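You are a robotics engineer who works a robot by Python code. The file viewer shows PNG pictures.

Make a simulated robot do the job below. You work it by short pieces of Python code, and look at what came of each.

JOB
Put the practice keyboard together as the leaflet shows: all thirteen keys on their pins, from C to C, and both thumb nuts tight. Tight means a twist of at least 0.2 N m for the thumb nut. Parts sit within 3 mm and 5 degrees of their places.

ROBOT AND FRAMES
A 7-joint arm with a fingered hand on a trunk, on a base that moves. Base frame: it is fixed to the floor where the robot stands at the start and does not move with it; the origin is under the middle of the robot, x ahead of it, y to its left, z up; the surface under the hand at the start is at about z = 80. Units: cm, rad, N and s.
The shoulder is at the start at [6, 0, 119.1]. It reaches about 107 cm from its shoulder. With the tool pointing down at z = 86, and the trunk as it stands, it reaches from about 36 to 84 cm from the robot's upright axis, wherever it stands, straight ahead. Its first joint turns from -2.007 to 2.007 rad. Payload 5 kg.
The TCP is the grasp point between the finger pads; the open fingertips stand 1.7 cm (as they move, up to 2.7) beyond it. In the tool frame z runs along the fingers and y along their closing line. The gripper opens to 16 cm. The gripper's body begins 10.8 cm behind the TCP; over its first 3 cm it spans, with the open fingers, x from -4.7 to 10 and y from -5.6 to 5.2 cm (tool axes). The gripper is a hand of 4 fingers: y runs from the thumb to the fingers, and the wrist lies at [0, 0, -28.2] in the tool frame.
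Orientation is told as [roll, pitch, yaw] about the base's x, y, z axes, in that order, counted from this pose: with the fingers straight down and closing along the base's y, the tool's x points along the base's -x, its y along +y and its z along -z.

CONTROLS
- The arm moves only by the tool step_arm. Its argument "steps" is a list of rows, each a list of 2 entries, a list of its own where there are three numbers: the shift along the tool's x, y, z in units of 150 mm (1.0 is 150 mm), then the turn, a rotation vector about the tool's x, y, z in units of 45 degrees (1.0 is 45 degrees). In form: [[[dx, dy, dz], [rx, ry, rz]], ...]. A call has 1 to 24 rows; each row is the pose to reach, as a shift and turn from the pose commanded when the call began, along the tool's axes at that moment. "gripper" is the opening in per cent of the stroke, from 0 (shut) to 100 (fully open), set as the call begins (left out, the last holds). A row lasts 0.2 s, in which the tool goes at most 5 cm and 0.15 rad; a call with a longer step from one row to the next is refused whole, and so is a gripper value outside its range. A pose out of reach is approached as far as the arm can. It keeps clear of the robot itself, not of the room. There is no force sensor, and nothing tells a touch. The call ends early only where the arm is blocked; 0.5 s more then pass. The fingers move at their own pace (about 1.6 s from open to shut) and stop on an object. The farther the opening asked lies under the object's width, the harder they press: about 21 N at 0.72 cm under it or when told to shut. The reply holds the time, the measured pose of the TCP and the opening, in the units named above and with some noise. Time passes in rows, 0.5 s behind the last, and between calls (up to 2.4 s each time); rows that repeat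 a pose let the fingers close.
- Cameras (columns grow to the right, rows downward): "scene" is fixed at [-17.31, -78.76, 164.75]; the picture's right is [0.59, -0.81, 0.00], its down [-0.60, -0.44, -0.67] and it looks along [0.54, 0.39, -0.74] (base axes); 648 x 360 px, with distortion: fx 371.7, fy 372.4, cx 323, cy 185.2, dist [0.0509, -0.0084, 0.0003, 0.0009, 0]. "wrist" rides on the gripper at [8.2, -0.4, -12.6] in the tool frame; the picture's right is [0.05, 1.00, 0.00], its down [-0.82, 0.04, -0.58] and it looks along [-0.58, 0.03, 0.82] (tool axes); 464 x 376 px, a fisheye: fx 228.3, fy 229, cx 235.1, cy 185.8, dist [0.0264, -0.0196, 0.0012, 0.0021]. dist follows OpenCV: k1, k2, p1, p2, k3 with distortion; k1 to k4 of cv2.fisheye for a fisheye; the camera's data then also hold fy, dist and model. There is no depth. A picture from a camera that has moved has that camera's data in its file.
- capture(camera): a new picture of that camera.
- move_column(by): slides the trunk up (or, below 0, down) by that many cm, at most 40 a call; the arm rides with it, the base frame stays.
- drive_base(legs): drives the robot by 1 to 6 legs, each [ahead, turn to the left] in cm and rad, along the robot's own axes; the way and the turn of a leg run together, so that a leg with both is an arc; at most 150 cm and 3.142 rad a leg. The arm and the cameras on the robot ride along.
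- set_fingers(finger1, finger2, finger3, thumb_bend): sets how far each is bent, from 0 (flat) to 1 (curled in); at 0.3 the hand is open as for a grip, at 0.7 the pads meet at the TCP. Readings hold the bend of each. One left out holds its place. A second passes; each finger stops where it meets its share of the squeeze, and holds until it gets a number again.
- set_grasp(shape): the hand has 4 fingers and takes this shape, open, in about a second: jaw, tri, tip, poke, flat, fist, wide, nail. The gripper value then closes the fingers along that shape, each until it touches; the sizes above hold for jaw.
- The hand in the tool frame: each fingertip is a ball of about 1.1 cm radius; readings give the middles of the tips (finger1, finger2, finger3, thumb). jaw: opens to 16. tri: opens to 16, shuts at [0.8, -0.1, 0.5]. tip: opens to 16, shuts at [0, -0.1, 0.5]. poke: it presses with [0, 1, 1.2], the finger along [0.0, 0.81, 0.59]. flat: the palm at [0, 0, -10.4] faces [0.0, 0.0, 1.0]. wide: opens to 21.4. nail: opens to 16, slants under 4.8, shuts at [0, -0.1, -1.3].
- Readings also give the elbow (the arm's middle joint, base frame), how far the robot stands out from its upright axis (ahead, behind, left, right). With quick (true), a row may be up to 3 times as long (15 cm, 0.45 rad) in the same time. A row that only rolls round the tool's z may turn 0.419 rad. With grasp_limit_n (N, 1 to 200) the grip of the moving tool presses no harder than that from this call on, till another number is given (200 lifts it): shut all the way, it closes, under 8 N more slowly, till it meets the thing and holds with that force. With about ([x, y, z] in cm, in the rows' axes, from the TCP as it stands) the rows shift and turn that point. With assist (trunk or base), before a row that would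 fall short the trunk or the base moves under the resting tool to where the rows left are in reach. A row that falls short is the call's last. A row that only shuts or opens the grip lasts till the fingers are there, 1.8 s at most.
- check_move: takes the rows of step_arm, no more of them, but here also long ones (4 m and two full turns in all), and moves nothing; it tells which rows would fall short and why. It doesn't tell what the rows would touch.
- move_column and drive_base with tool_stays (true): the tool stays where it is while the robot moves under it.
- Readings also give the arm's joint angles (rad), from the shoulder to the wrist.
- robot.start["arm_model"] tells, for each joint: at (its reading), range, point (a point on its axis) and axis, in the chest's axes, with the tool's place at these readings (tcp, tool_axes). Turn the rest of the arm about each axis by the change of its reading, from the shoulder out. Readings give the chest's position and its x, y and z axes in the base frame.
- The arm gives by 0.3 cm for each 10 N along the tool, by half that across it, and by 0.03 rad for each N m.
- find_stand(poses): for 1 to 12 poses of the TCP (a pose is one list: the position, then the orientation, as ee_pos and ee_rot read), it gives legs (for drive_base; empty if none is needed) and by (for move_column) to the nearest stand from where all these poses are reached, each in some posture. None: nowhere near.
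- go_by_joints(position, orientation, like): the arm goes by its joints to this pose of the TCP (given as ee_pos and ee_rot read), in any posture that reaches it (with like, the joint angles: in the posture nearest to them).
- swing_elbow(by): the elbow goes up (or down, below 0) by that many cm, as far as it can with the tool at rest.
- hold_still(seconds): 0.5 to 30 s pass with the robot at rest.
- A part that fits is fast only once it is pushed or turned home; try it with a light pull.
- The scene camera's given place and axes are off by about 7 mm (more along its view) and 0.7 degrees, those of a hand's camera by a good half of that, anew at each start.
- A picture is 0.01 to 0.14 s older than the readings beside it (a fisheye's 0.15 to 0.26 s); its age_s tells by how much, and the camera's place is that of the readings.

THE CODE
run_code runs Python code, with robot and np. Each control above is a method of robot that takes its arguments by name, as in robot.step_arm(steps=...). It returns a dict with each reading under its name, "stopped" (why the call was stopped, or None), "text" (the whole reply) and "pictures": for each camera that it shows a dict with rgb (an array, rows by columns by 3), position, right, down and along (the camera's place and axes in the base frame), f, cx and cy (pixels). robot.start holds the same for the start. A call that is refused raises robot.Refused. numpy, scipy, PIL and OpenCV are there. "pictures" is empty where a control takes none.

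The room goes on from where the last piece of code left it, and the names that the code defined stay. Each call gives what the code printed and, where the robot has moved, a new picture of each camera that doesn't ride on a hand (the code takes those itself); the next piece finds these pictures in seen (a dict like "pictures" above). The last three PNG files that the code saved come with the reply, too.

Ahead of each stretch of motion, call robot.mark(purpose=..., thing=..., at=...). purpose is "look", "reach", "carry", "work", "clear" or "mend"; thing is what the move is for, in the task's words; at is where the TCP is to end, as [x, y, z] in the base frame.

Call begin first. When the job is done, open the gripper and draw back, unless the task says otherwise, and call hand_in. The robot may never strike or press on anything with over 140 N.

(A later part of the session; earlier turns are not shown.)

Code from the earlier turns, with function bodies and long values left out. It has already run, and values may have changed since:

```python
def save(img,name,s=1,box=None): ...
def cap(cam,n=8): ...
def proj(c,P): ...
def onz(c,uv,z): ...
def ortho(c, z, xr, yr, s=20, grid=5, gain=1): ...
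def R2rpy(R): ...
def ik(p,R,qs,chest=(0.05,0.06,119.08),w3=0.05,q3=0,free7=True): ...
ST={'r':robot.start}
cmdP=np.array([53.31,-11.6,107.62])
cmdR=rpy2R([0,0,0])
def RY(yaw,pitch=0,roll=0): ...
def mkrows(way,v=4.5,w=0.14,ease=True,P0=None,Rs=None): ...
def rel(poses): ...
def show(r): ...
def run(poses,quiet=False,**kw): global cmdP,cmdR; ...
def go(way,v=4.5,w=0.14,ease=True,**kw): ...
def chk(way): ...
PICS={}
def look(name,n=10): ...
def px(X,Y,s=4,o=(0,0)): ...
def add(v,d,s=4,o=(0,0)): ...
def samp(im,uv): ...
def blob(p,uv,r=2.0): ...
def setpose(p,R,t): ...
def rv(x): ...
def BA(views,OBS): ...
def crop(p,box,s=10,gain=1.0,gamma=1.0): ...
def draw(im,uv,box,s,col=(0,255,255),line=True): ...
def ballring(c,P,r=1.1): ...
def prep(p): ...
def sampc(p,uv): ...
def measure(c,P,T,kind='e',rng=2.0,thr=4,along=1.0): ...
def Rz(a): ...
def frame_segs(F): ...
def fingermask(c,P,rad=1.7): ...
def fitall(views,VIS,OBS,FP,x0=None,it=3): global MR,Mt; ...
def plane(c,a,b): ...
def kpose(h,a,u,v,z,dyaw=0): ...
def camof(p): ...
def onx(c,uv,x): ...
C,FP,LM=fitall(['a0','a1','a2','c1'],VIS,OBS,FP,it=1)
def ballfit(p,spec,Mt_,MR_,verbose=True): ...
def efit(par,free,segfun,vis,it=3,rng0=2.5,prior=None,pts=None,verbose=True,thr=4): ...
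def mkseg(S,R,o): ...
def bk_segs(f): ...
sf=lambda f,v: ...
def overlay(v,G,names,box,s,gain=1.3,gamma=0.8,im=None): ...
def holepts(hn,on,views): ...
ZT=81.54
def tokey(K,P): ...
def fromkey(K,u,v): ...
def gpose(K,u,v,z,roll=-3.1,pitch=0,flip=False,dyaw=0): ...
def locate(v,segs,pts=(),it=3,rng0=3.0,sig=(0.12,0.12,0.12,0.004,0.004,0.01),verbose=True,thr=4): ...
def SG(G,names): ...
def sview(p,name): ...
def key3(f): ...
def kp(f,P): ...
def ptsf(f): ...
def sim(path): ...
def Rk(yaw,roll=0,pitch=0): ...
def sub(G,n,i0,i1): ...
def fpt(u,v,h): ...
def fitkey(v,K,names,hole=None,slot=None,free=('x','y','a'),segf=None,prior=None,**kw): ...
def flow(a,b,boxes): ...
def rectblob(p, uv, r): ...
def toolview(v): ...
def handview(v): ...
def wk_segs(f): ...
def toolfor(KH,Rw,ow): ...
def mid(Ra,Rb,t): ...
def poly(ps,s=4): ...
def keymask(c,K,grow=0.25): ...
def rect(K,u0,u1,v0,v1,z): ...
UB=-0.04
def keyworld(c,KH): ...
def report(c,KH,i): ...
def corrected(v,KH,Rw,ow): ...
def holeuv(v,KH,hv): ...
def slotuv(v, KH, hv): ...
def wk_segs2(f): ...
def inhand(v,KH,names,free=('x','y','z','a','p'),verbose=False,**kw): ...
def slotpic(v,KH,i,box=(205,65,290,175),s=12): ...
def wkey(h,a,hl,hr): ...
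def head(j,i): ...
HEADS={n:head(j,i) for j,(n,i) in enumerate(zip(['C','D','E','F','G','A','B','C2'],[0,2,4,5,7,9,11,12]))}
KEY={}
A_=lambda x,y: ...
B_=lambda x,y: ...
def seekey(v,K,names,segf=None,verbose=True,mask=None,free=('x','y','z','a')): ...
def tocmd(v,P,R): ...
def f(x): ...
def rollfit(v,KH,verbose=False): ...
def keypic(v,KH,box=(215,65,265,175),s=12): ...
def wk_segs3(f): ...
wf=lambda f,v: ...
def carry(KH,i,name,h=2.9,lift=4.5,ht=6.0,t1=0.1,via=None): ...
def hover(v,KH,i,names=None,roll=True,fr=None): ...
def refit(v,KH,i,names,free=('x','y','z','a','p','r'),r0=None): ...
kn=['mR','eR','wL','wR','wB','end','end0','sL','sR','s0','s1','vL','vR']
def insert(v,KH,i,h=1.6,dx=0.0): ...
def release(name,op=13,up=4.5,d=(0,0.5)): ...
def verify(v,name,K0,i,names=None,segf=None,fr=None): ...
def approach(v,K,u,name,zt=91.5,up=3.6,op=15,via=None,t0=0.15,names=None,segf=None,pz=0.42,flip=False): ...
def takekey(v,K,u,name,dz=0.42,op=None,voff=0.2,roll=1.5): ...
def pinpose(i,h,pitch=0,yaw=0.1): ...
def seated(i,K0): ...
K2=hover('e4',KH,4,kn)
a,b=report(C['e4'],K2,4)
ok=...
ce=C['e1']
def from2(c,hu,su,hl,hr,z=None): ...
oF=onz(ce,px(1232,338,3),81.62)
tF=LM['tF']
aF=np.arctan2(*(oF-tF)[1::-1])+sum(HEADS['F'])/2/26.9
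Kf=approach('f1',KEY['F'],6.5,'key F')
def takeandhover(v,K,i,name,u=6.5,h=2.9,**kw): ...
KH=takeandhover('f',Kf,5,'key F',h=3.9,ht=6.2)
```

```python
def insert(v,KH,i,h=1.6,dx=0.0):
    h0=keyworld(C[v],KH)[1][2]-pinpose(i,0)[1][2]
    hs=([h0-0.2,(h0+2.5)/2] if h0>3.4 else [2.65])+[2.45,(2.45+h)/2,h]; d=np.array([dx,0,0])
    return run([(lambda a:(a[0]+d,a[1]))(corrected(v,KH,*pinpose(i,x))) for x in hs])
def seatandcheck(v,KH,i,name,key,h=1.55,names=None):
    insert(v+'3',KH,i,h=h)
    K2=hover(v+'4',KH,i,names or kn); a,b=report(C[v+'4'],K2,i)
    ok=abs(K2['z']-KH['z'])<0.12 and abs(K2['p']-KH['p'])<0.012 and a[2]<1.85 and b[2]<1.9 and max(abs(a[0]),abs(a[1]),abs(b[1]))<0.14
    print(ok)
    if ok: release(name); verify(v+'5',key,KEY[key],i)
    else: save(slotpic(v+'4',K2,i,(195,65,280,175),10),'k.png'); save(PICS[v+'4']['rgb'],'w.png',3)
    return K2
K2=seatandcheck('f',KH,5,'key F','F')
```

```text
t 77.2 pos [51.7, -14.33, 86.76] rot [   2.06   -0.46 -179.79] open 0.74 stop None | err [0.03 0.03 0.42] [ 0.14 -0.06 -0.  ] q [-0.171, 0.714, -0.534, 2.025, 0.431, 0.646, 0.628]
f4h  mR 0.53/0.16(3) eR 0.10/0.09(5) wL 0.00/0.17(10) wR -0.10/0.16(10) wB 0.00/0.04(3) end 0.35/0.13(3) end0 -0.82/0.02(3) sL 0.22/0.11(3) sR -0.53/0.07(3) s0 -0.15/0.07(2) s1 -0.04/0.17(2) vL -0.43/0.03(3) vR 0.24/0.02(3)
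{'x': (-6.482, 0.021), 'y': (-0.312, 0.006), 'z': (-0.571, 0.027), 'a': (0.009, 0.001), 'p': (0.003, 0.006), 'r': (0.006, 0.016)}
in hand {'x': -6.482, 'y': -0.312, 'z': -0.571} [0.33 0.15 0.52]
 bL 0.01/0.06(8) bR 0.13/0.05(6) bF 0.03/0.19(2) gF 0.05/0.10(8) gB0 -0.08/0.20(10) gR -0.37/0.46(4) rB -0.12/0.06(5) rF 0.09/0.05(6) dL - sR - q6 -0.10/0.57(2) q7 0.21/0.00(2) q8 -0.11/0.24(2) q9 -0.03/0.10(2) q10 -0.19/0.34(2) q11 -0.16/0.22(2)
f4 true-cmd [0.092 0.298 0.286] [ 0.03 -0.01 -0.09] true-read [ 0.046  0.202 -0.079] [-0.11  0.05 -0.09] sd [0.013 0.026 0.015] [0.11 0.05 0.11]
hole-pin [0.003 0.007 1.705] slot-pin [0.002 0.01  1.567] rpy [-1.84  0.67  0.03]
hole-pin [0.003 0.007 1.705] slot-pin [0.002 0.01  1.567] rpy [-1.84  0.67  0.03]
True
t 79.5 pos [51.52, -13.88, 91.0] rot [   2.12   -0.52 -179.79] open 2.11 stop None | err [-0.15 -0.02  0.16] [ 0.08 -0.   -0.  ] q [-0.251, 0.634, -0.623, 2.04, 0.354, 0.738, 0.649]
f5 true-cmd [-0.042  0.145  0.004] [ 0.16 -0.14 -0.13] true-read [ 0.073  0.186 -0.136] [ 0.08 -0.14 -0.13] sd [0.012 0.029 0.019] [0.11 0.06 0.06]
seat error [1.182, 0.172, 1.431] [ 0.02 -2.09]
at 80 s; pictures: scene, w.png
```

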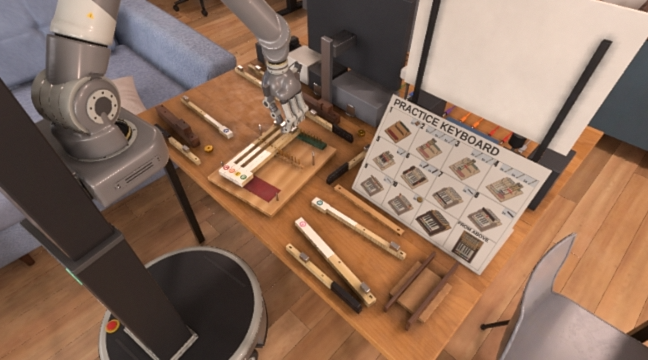

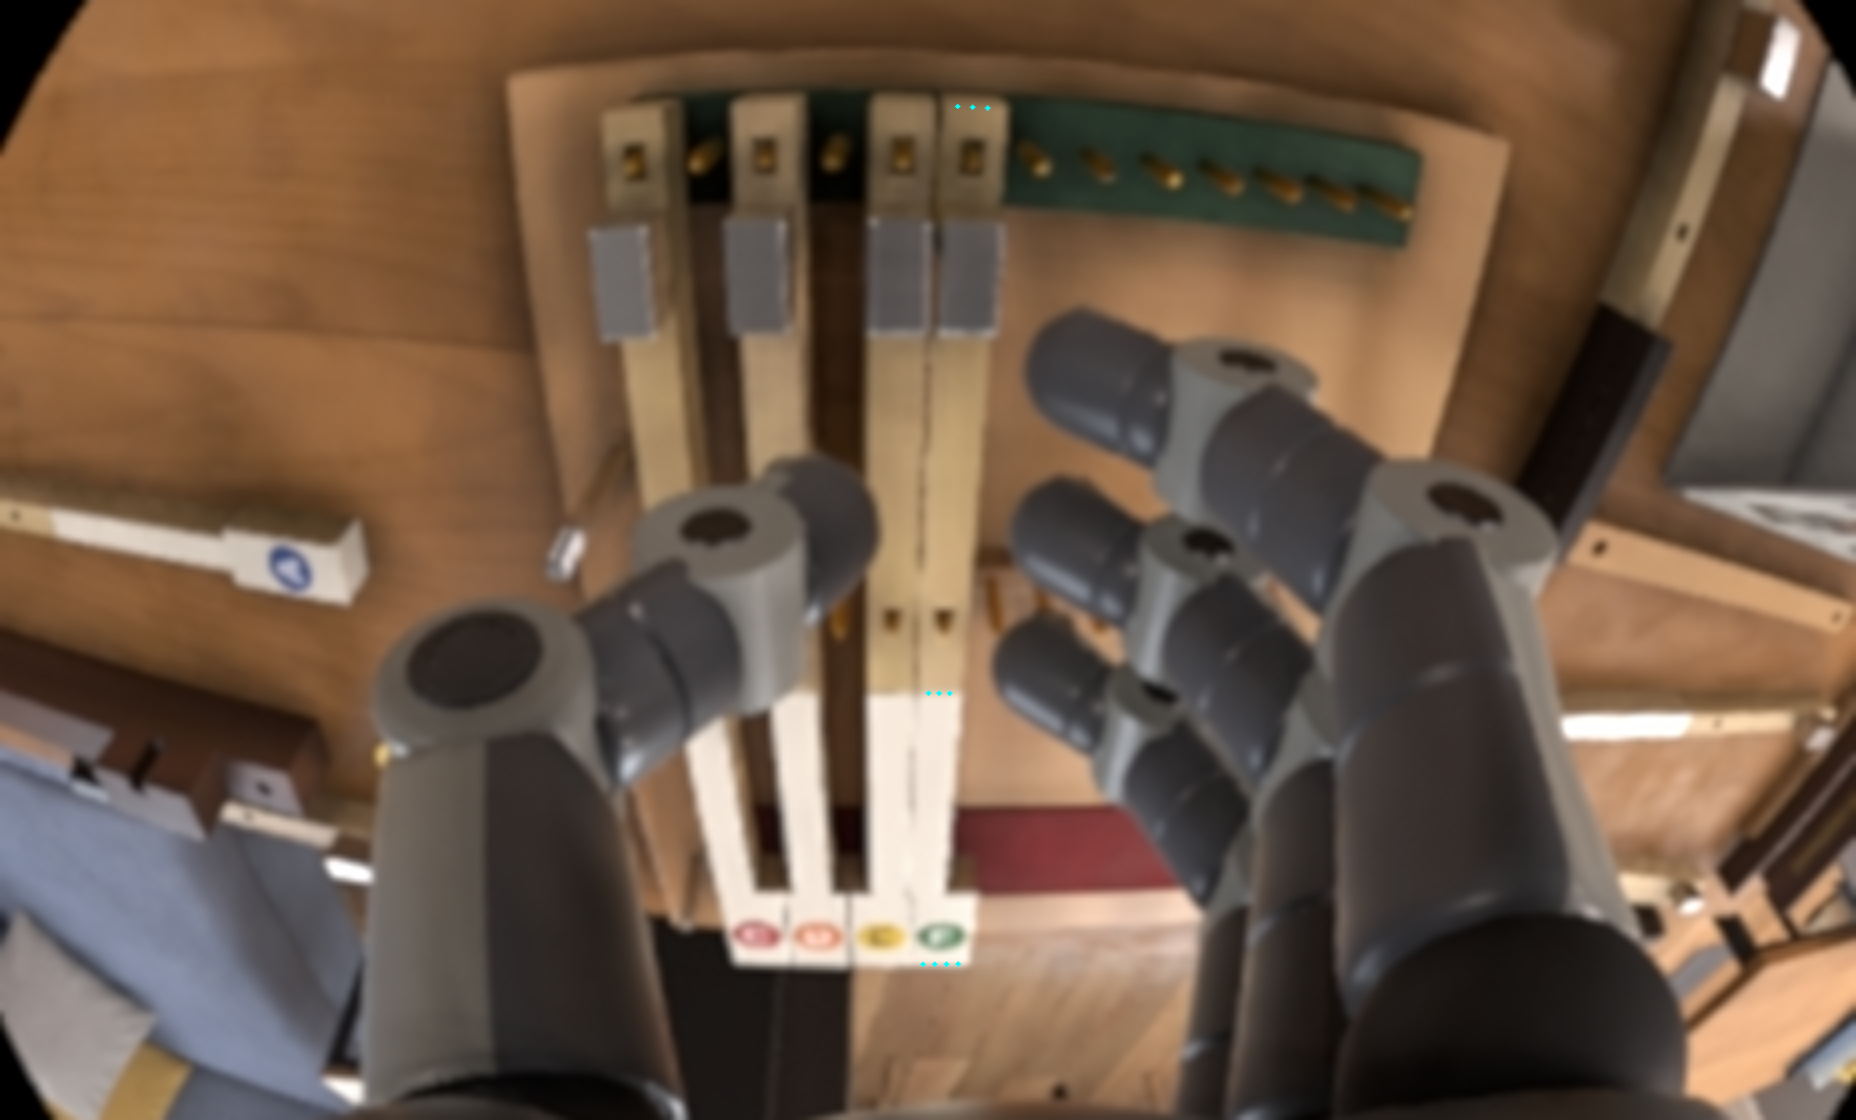

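```python
cs=C['S']; s8=lambda x,y:px(x,y,8,(270,150))
KEY['G']=from2(cs,s8(753,637),s8(1051,827),*HEADS['G'])
KEY['G']=efit(KEY['G'],['x','y','a'],wf,{'S':['wL','wR','hL','hR','wB','tL','tR'],'a0':['wL','wR','hL','hR','wB']},pts=holepts('hG','xx',['a0','S']))
KEY['C2']=from2(cs,s8(555,896),s8(805,1173),*HEADS['C2']); KEY['C2'].update(wr=-1.65)
KEY['C2']=efit(KEY['C2'],['x','y','a','wr'],wf,{'S':['wL','wR','hL','hR','wB','tL','tR','F']},pts=lambda f:(proj(cs,kp(f,[0,0,0]))-s8(555,896))/0.2)
h=onz(cs,s8(420,1003),ZT); o=onz(cs,s8(162,777),ZT); print('K3',h,o)
P,R=gpose(KEY['G'],6.5,0.15,ZT+0.42,roll=1.5,dyaw=-0.7)
chk([(cmdP+[-2,-4,0.5],mid(cmdR,R,0.15)),(P+[0,0,6],R),(P,R)])
save(ortho(cs,ZT,(12,50),(-88,-30),26,grid=2),'o.png')
```

```text
[ 36.91441749 -53.24463873  81.54      ] [ 36.21982392 -64.90497079  81.54      ] 11.681001834825544
S  wL 0.05/0.04(10) wR -0.11/0.06(10) hL 0.08/0.12(5) hR -0.12/0.13(5) wB -0.01/0.14(3) tL -0.02/0.06(12) tR 0.05/0.06(12)
a0  wL 0.21/0.05(10) wR -0.24/0.03(9) hL 0.26/0.13(5) hR -0.18/0.11(5) wB 0.30/0.00(1)
{'x': (36.903, 0.013), 'y': (-53.239, 0.029), 'a': (-1.622, 0.001)}
[ 24.75582299 -53.38486723  81.54      ] [ 21.46094632 -64.56301296  81.54      ] 11.653632666775335
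S  wL 0.04/0.03(10) wR -0.04/0.08(10) hL 0.01/0.07(5) hR -0.06/0.14(5) wB -0.01/0.04(3) tL -0.02/0.05(12) tR 0.03/0.08(12) F 0.02/0.04(4)
{'x': (24.756, 0.018), 'y': (-53.382, 0.028), 'a': (-1.854, 0.002), 'wr': (-1.663, 0.024)}
K3 [ 19.23153273 -52.09856871  81.54      ] [ 20.85904018 -40.45936017  81.54      ]
every row is in reach
fingertips at the last pose, as now bent (base frame): [[34.4, -62.6, 81.3], [34.6, -59.6, 81.4], [34.8, -56.6, 81.4], [39.0, -59.8, 81.8]]
at 80 s; pictures: scene, o.png
```

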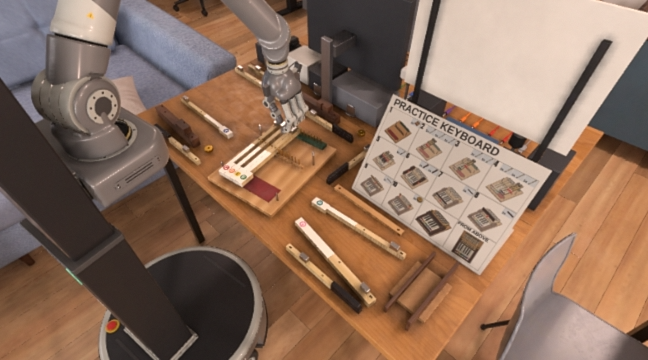

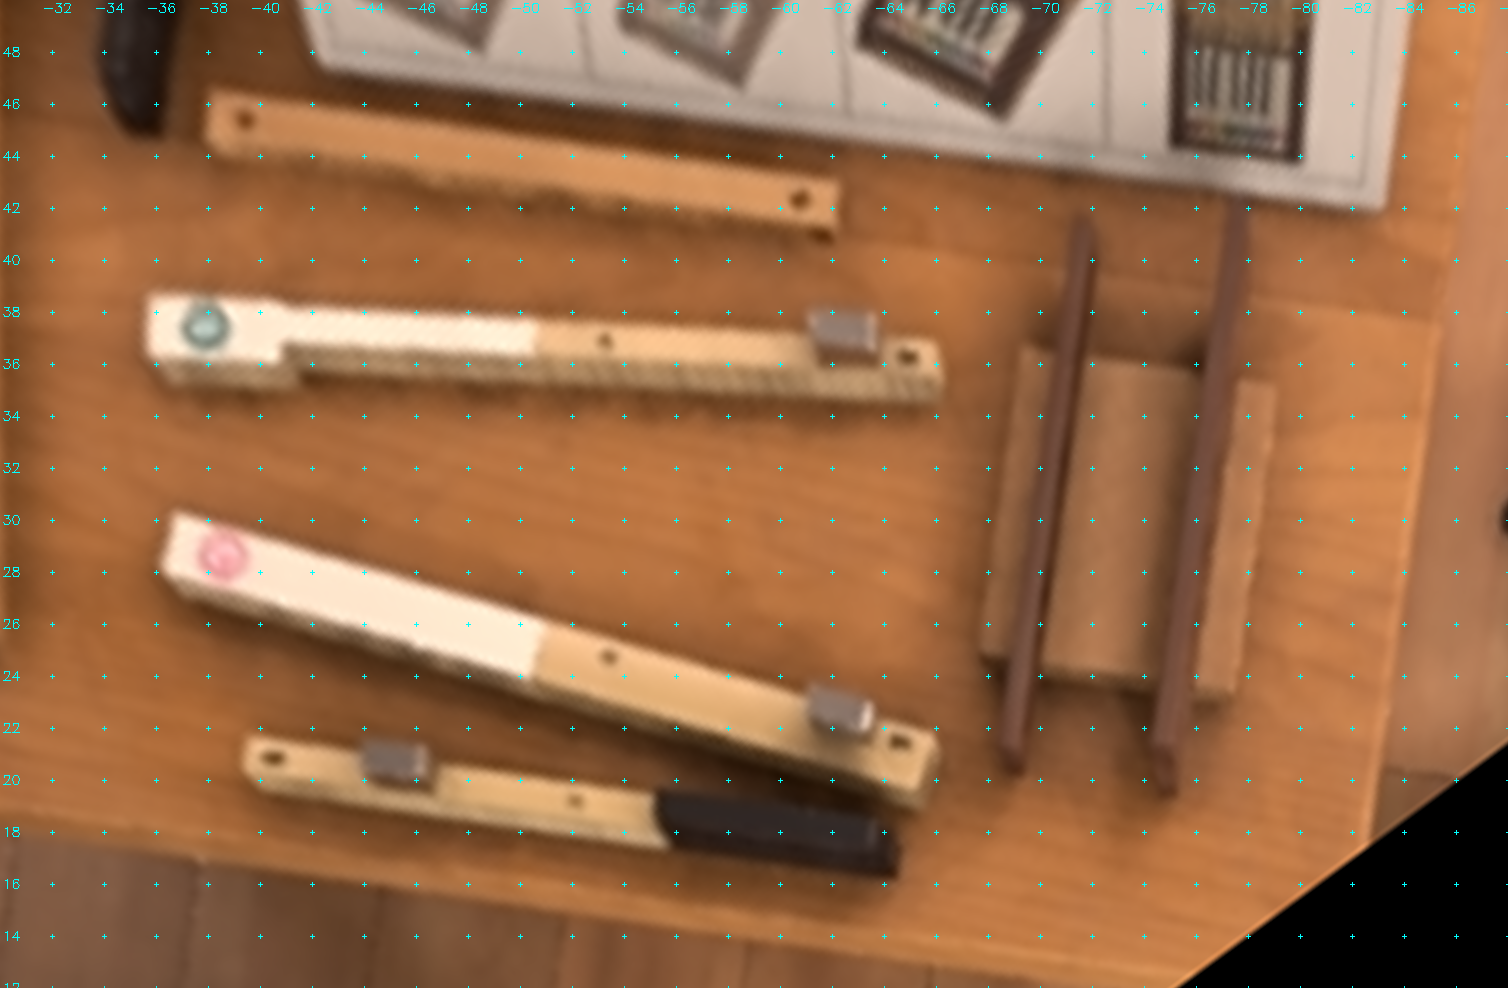

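```python
Kg=approach('g1',KEY['G'],6.5,'key G',via=[(np.array([42,-36,91.5]),mid(cmdR,R,0.65))])
save(PICS['g1']['rgb'],'w.png',4)
```

```text
t 83.2 pos [36.72, -59.81, 85.57] rot [-6.300e-01 -6.000e-02  8.669e+01] open 2.29 stop None | err [-0.   -0.07  0.01] [ 0.05 -0.13  0.32] q [0.63, 1.201, -0.853, 1.278, 0.593, 1.258, 1.246]
g1  tL -0.02/0.17(12) tR 0.15/0.14(12) eL -0.21/0.09(5) eR 0.10/0.11(5) wL 0.14/0.13(10) wR -0.18/0.11(10) hL 0.06/0.14(5) hR -0.12/0.08(5) wB 0.00/0.08(3) F 0.22/0.13(4) end 0.01/0.09(3)
{'x': (36.944, 0.004), 'y': (-53.43, 0.012), 'z': (81.592, 0.024), 'a': (-1.621, 0.0)}
moved by [ 0.04 -0.19  0.05] 0.04 holes apart 11.71
at 83 s; pictures: scene, w.png
```

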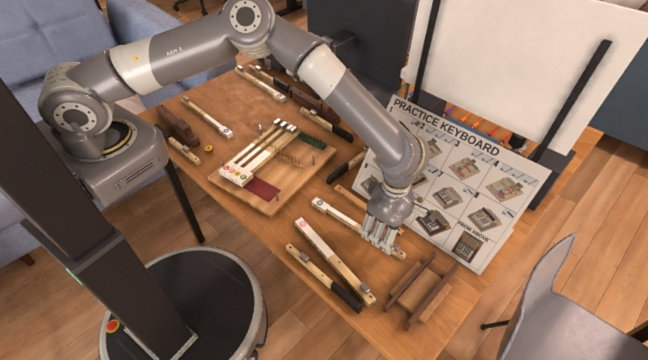

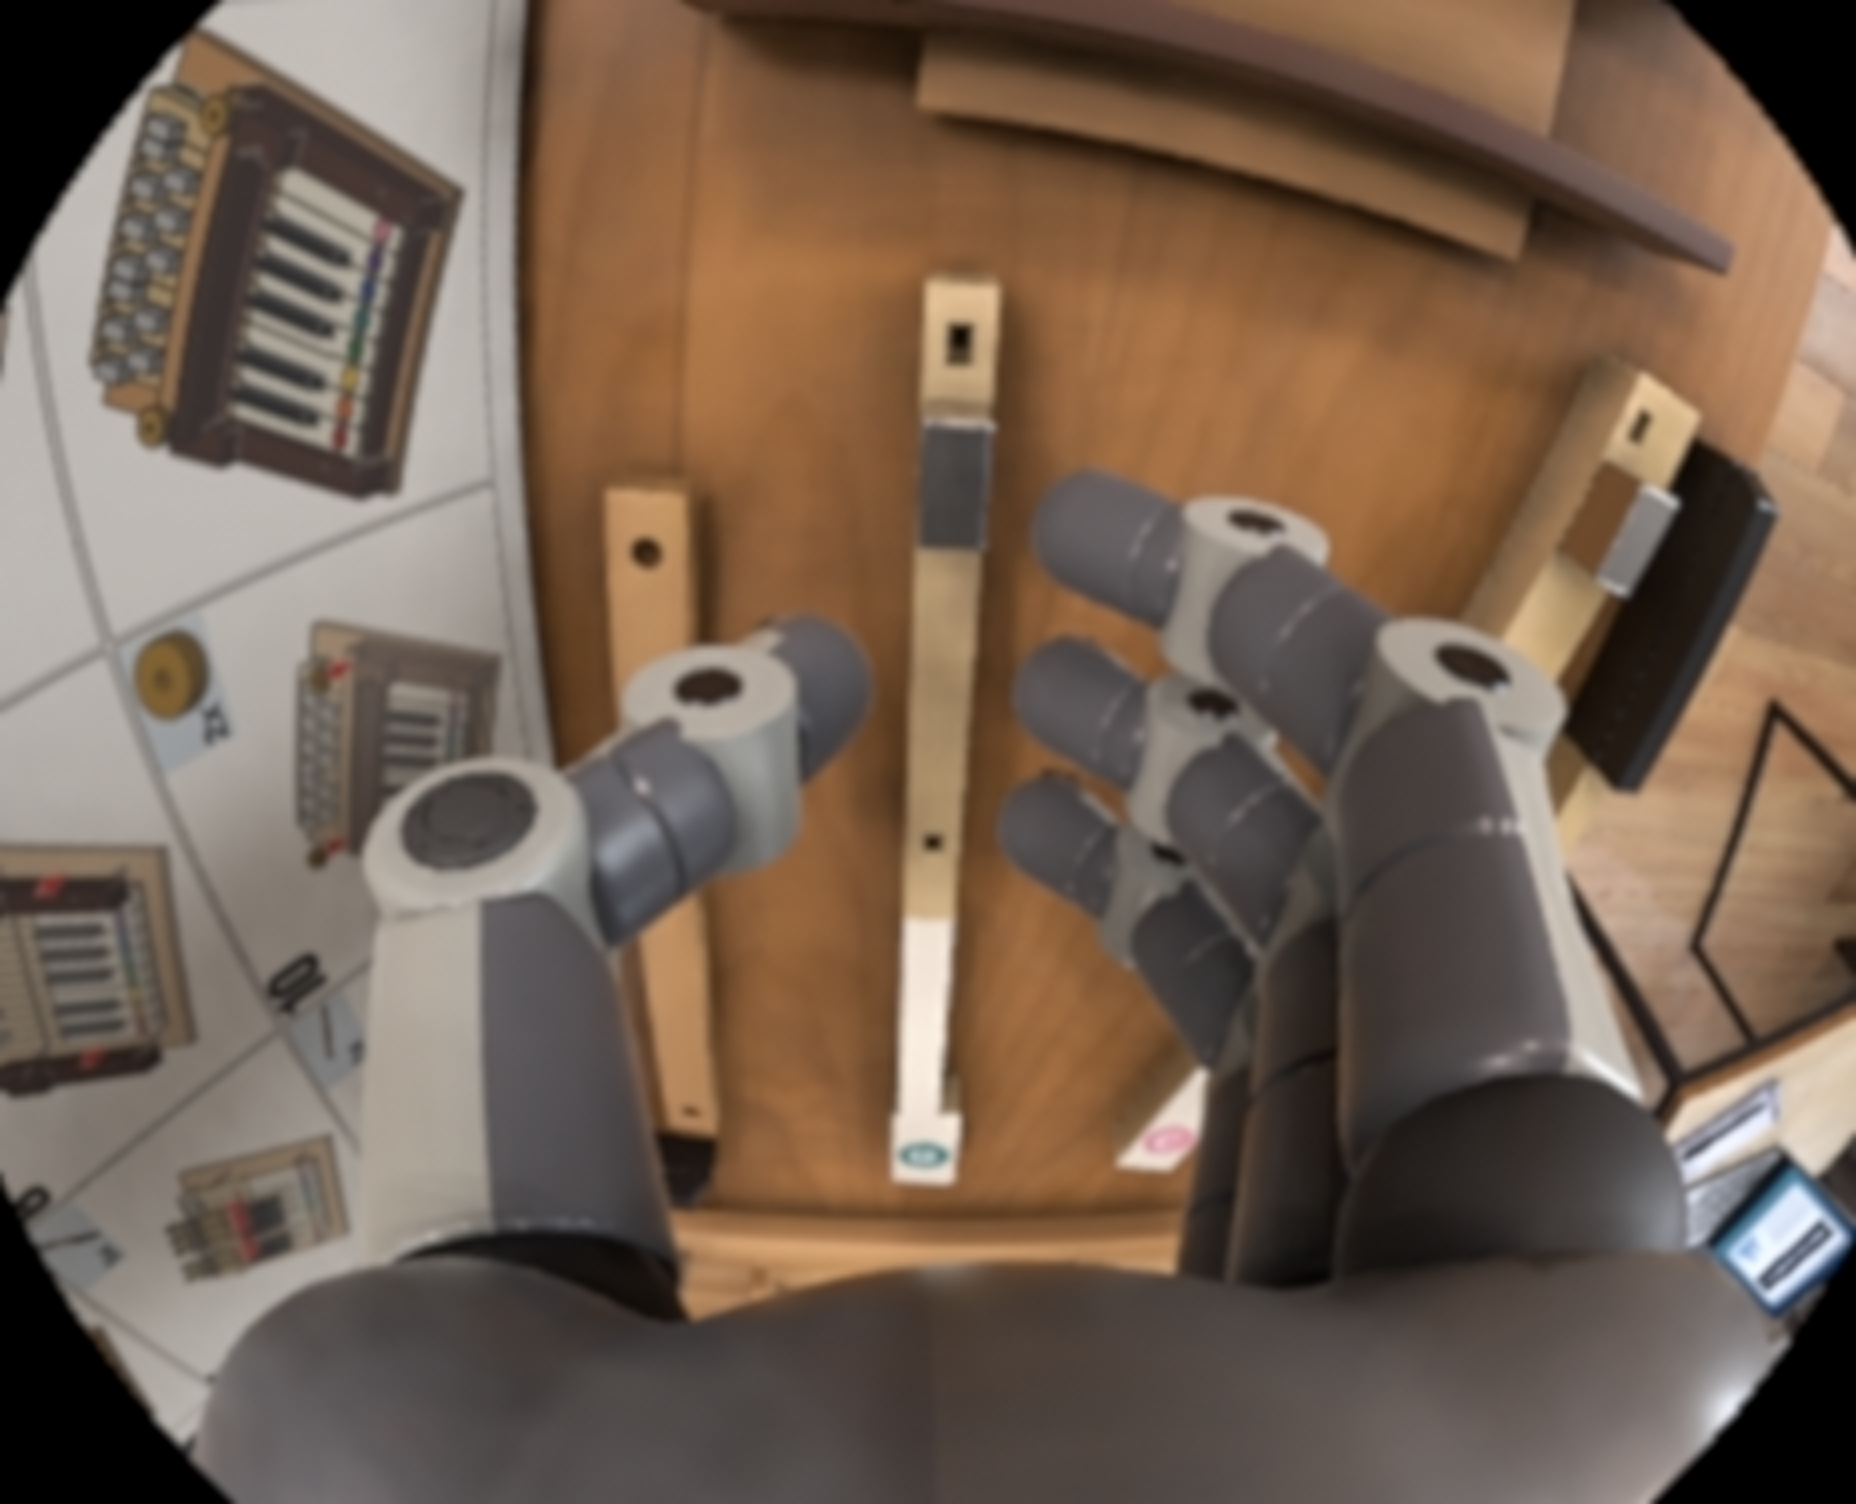

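```python
KH=takeandhover('g',Kg,7,'key G',h=2.9)
```

```text
t 85.7 pos [36.67, -59.91, 82.1] rot [-1.32 -0.11 86.17] open 0.85 stop None | err [-0.07 -0.08  0.09] [0.17 0.04 0.07] q [0.648, 1.25, -0.826, 1.265, 0.649, 1.206, 1.253]
[0.69, 0.68, 0.68, 0.68] [[2.94, 1.37, 0.68], [0.05, 1.46, 0.49], [-3.0, 1.53, 0.57], [0.02, -1.62, 0.47]]
in hand {'x': -6.613, 'y': -0.304, 'z': -0.539} [1.96 0.67 1.58]
t 89.8 pos [51.8, -17.11, 87.92] rot [  2.92  -0.23 179.16] open 0.86 stop None | err [-0.    0.11  0.01] [0.06 0.12 0.04] q [-0.141, 0.707, -0.565, 2.005, 0.408, 0.674, 0.607]
g3h  mR 0.45/0.37(4) eR 0.12/0.16(5) wL 0.01/0.27(10) wR -0.09/0.21(10) wB 0.10/0.04(3) end 0.02/0.05(3) end0 -0.19/0.06(3) sL 0.09/0.11(3) sR -0.62/0.08(3) s0 -0.00/0.00(2) s1 0.13/0.05(2) vL -0.14/0.07(3) vR 0.10/0.06(3)
{'x': (-6.581, 0.012), 'y': (-0.299, 0.006), 'z': (-0.508, 0.02), 'a': (0.026, 0.001), 'p': (-0.005, 0.004), 'r': (0.043, 0.011)}
in hand {'x': -6.581, 'y': -0.299, 'z': -0.508} [ 2.45 -0.3   1.51]
 bL -0.03/0.11(6) bR 0.05/0.09(5) bF -0.04/0.12(5) gF 0.09/0.12(7) gB0 -0.12/0.18(10) gR -0.09/0.10(4) rB -0.11/0.12(6) rF 0.17/0.09(6) dL - sR - q8 0.12/0.00(1) q9 0.01/0.01(2) q10 -0.13/0.06(2) q11 -0.22/0.03(2)
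g3 true-cmd [ 0.083  0.242 -0.098] [ 0.28  0.15 -0.26] true-read [ 0.095  0.135 -0.058] [ 0.22  0.03 -0.3 ] sd [0.01  0.025 0.016] [0.11 0.05 0.11]
hole-pin [0.012 0.043 2.928] slot-pin [ 0.012 -0.003  2.921] rpy [-0.24  0.04 -0.23]
at 90 s; pictures: scene, k.png, w.png
```

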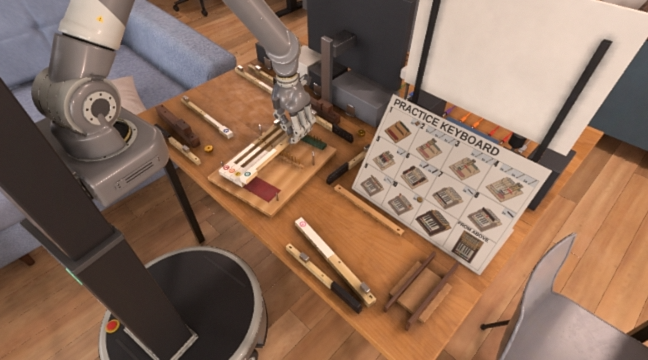

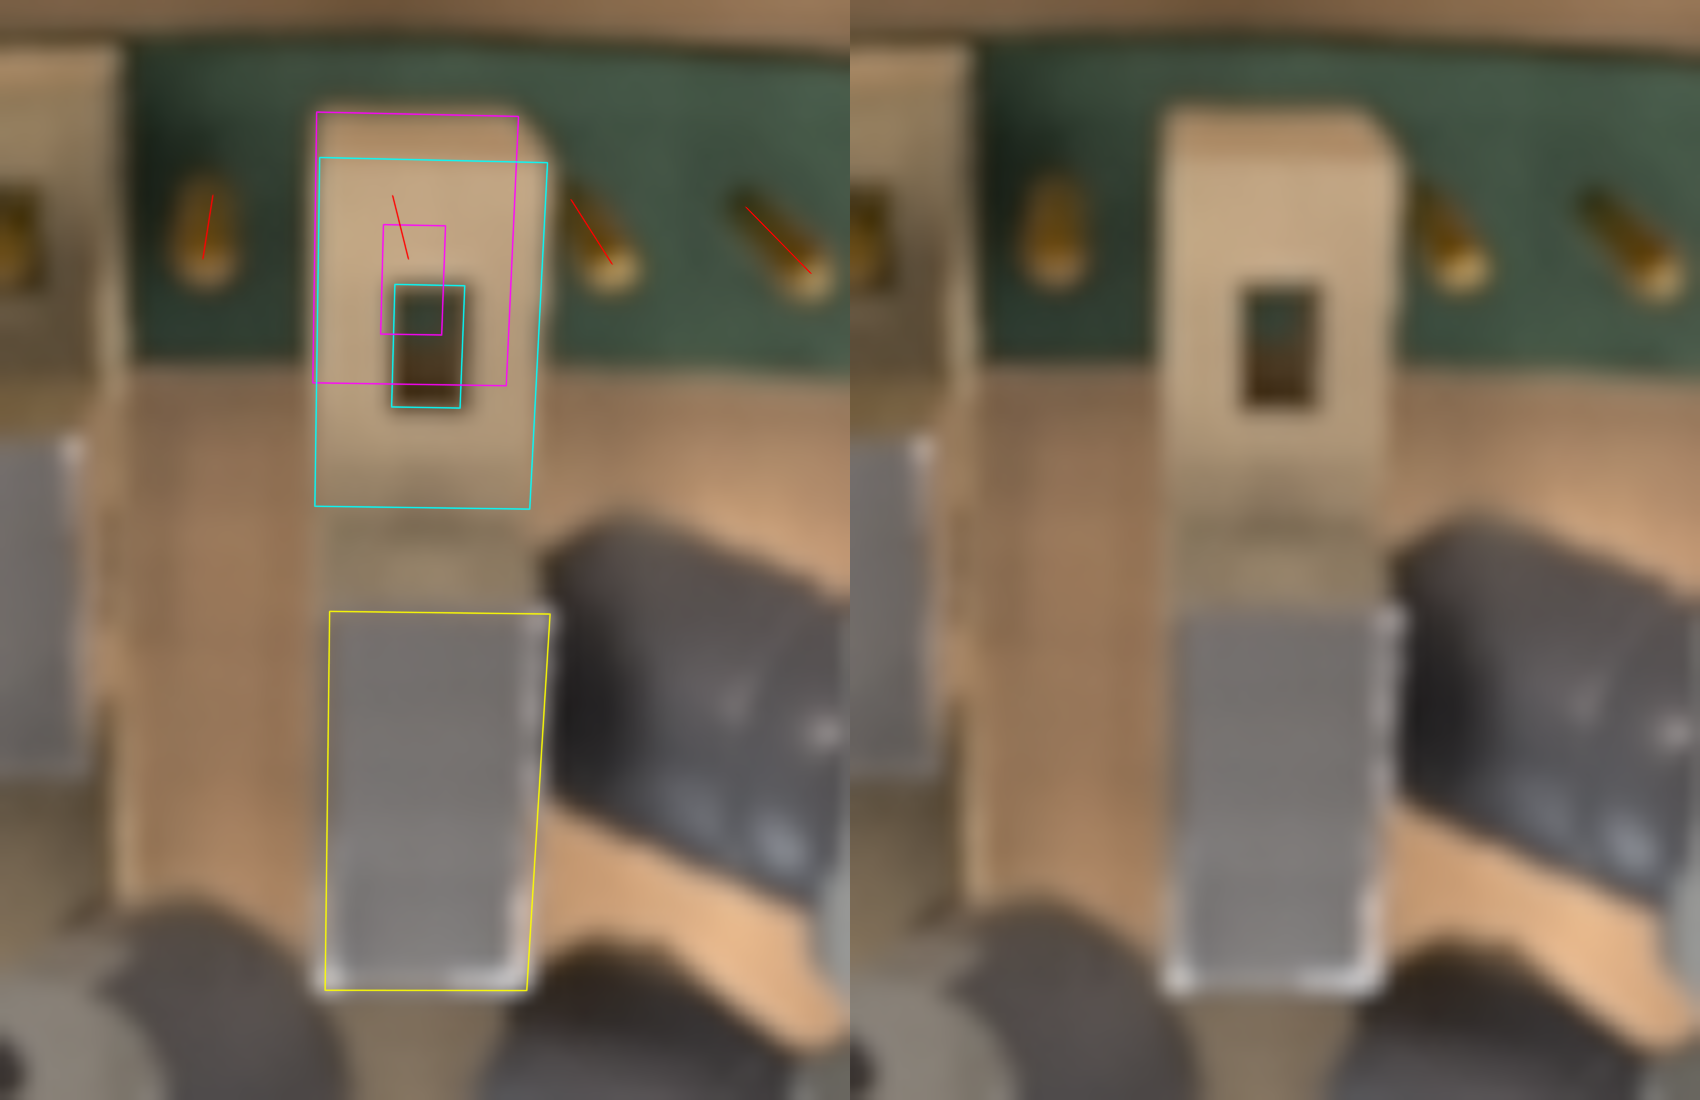

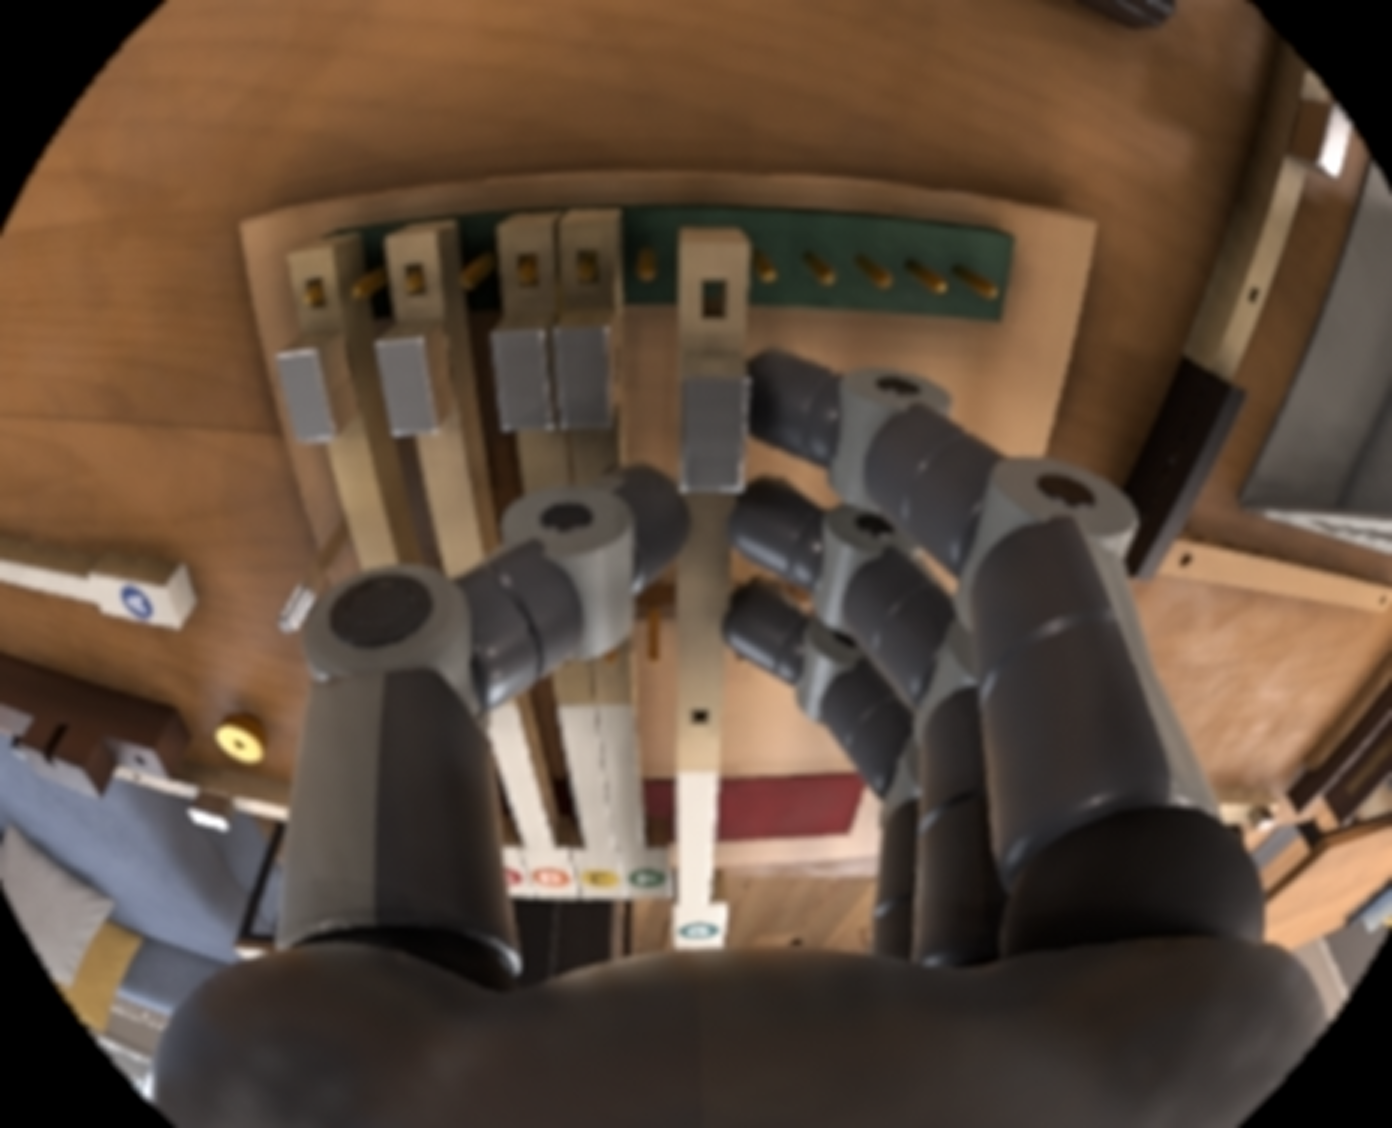

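```python
K2=seatandcheck('g',KH,7,'key G','G',h=1.58)
```

```text
t 91.0 pos [51.97, -17.08, 86.68] rot [  2.86  -0.23 179.62] open 0.86 stop None | err [0.18 0.17 0.12] [-0.12  0.15  0.17] q [-0.124, 0.73, -0.541, 2.002, 0.433, 0.646, 0.593]
g4h  mR 0.20/0.26(5) eR 0.04/0.16(5) wL 0.15/0.21(10) wR -0.23/0.16(10) wB 0.04/0.04(3) end 0.08/0.05(3) end0 -0.30/0.05(3) sL 0.11/0.05(3) sR -0.44/0.05(3) s0 0.04/0.02(2) s1 0.02/0.07(2) vL -0.17/0.04(3) vR 0.23/0.03(3)
{'x': (-6.582, 0.014), 'y': (-0.273, 0.006), 'z': (-0.507, 0.022), 'a': (0.022, 0.001), 'p': (-0.003, 0.004), 'r': (0.038, 0.011)}
in hand {'x': -6.582, 'y': -0.273, 'z': -0.507} [ 2.19 -0.16  1.29]
 bL -0.10/0.33(6) bR 0.07/0.08(5) bF -0.08/0.18(5) gF 0.03/0.18(7) gB0 -0.06/0.17(10) gR -0.11/0.19(4) rB -0.04/0.13(6) rF 0.12/0.10(6) dL - sR - q8 -0.08/0.01(2) q9 -0.00/0.07(2) q10 0.22/0.13(2) q11 -0.18/0.07(2)
g4 true-cmd [0.106 0.325 0.009] [-0.07  0.07 -0.05] true-read [-0.055  0.185 -0.069] [ 0.05 -0.08 -0.22] sd [0.01  0.02  0.015] [0.09 0.05 0.1 ]
hole-pin [0.022 0.052 1.68 ] slot-pin [0.022 0.069 1.669] rpy [-0.62  0.05  0.08]
hole-pin [0.022 0.052 1.68 ] slot-pin [0.022 0.069 1.669] rpy [-0.62  0.05  0.08]
True
t 93.3 pos [51.73, -16.66, 91.07] rot [  2.86  -0.23 179.51] open 2.03 stop None | err [-0.06  0.09  0.01] [-0.12  0.15  0.06] q [-0.192, 0.641, -0.614, 2.016, 0.34, 0.735, 0.63]
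g5 true-cmd [-0.002  0.364  0.066] [-0.04 -0.12 -0.18] true-read [-0.021  0.26   0.102] [ 0.09 -0.27 -0.24] sd [0.016 0.035 0.018] [0.13 0.06 0.13]
seat error [0.218, 0.045, 0.241] [ 0.04 -0.08]
at 93 s; pictures: scene, w.png
```

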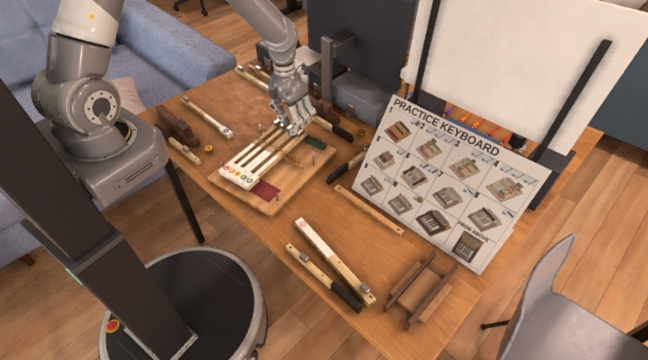

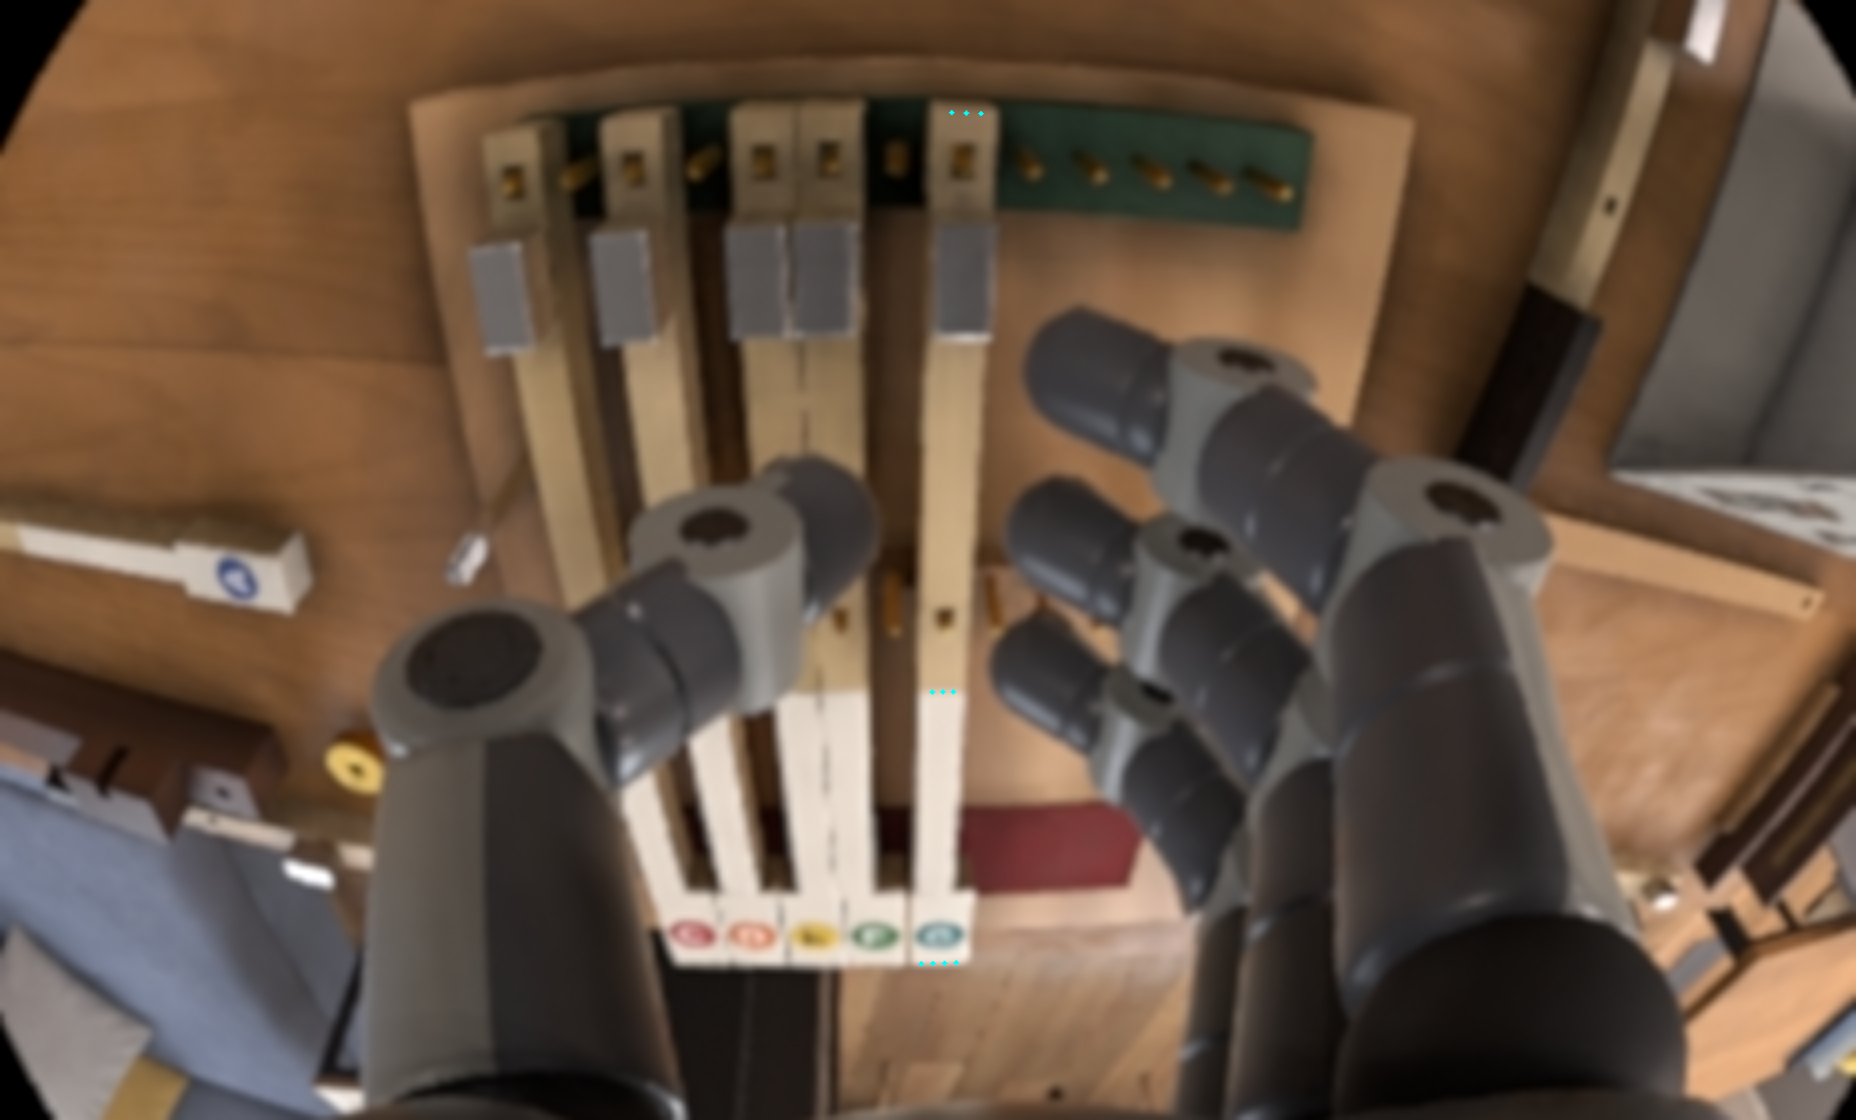

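```python
import inspect
fs=[k for k,v in globals().items() if inspect.isfunction(v) and not k.startswith('_')]
print(fs)
print(cmdP, R2rpy(cmdR))
print(seen.keys())
```

```text
['save', 'cap', 'camR', 'proj', 'ray', 'onz', 'tri', 'ortho', 'rpy2R', 'R2rpy', 'fk', 'least_squares', 'ik', 'RY', 'mkrows', 'rel', 'show', 'run', 'go', 'chk', 'look', 'px', 'add', 'samp', 'blob', 'setpose', 'rv', 'BA', 'crop', 'draw', 'ballring', 'spline_filter', 'map_coordinates', 'gaussian_filter1d', 'prep', 'sampc', 'measure', 'Rz', 'frame_segs', 'fingermask', 'fitall', 'plane', 'kpose', 'camof', 'onx', 'ballfit', 'f', 'efit', 'mkseg', 'bk_segs', 'sf', 'overlay', 'holepts', 'wk_segs', 'wf', 'tokey', 'fromkey', 'gpose', 'locate', 'SG', 'sview', 'key3', 'kp', 'ptsf', 'sim', 'Rk', 'sub', 'fpt', 'fitkey', 'flow', 'rectblob', 'toolview', 'handview', 'toolfor', 'pinpose', 'mid', 'poly', 'keymask', 'rect', 'keyworld', 'report', 'corrected', 'holeuv', 'slotuv', 'wk_segs2', 'inhand', 'slotpic', 'seated', 'wkey', 'head', 'A_', 'B_', 'seekey', 'tocmd', 'takekey', 'rollfit', 'keypic', 'wk_segs3', 'carry', 'hover', 'refit', 'insert', 'release', 'verify', 'approach', 'from2', 'takeandhover', 'seatandcheck', 's8']
[ 51.78980326 -16.74608683  91.06233537] [ 4.78125268e-02 -1.42136353e-03  3.13199985e+00]
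dict_keys(['scene'])
at 93 s; pictures: none, as the robot has not moved
```

```python
p=cap('scene',8); c=sview(p,'S9'); 
im=crop(p,(0,0,648,360),2.5); box=np.array((0,0,648,360))
for n in ['A','B','C2']:
    draw(im,proj(c,kp(KEY[n],[[-17.47,0,0],[12.82,0,0]])),box,2.5)
save(im,'s.png')
```

```text
at 93 s; pictures: s.png
```

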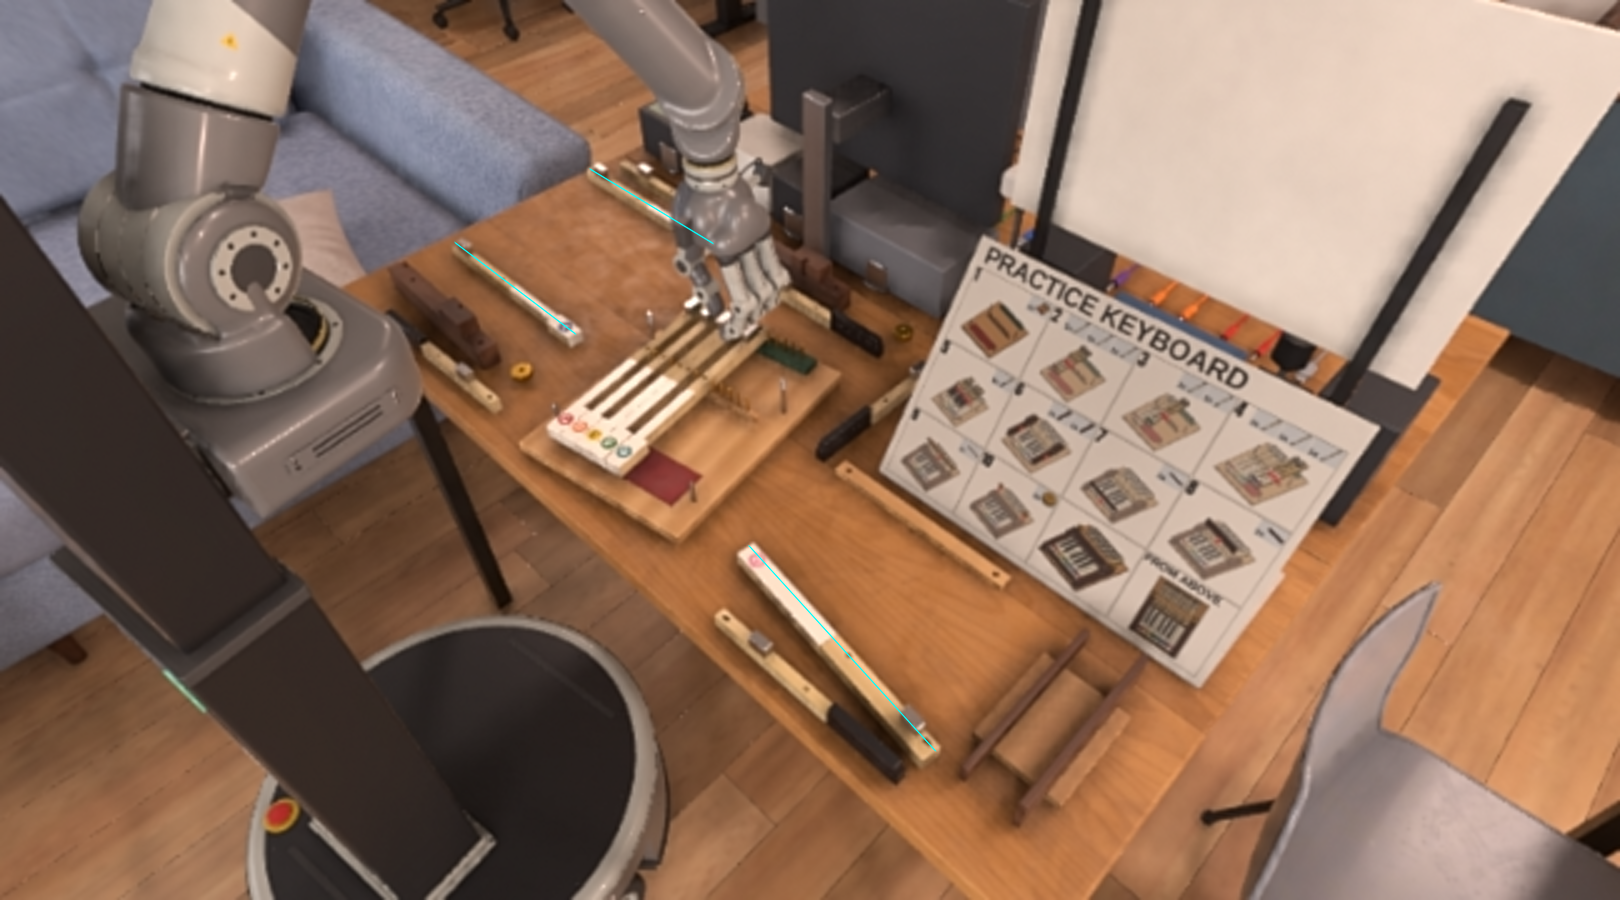

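```python
K=approach('h0',KEY['A'],6.5,'key A')
print(K['x'],K['y'],K['z'],np.degrees(K['a']))
```

```text
t 96.8 pos [47.3, 29.06, 85.66] rot [ -0.63   0.   -99.06] open 2.29 stop None | err [-0.16  0.15  0.1 ] [0.02 0.13 0.04] q [-0.77, 0.712, -0.199, 1.927, 0.113, 0.621, 0.384]
h0  tL -0.15/0.15(12) tR 0.19/0.16(12) eL -0.36/0.10(5) eR 0.18/0.15(5) wL 0.23/0.15(10) wR -0.12/0.18(10) hL -0.18/0.14(5) hR -0.00/0.12(5) wB 0.10/0.07(3) F 0.10/0.10(4) end -0.19/0.00(3)
{'x': (46.461, 0.005), 'y': (22.555, 0.017), 'z': (81.746, 0.023), 'a': (1.428, 0.001)}
moved by [-0.2   0.1   0.21] 0.21 holes apart 11.8
46.46097830349752 22.554553917203872 81.74575808039972 81.8095537378354
at 97 s; pictures: scene, w.png
```

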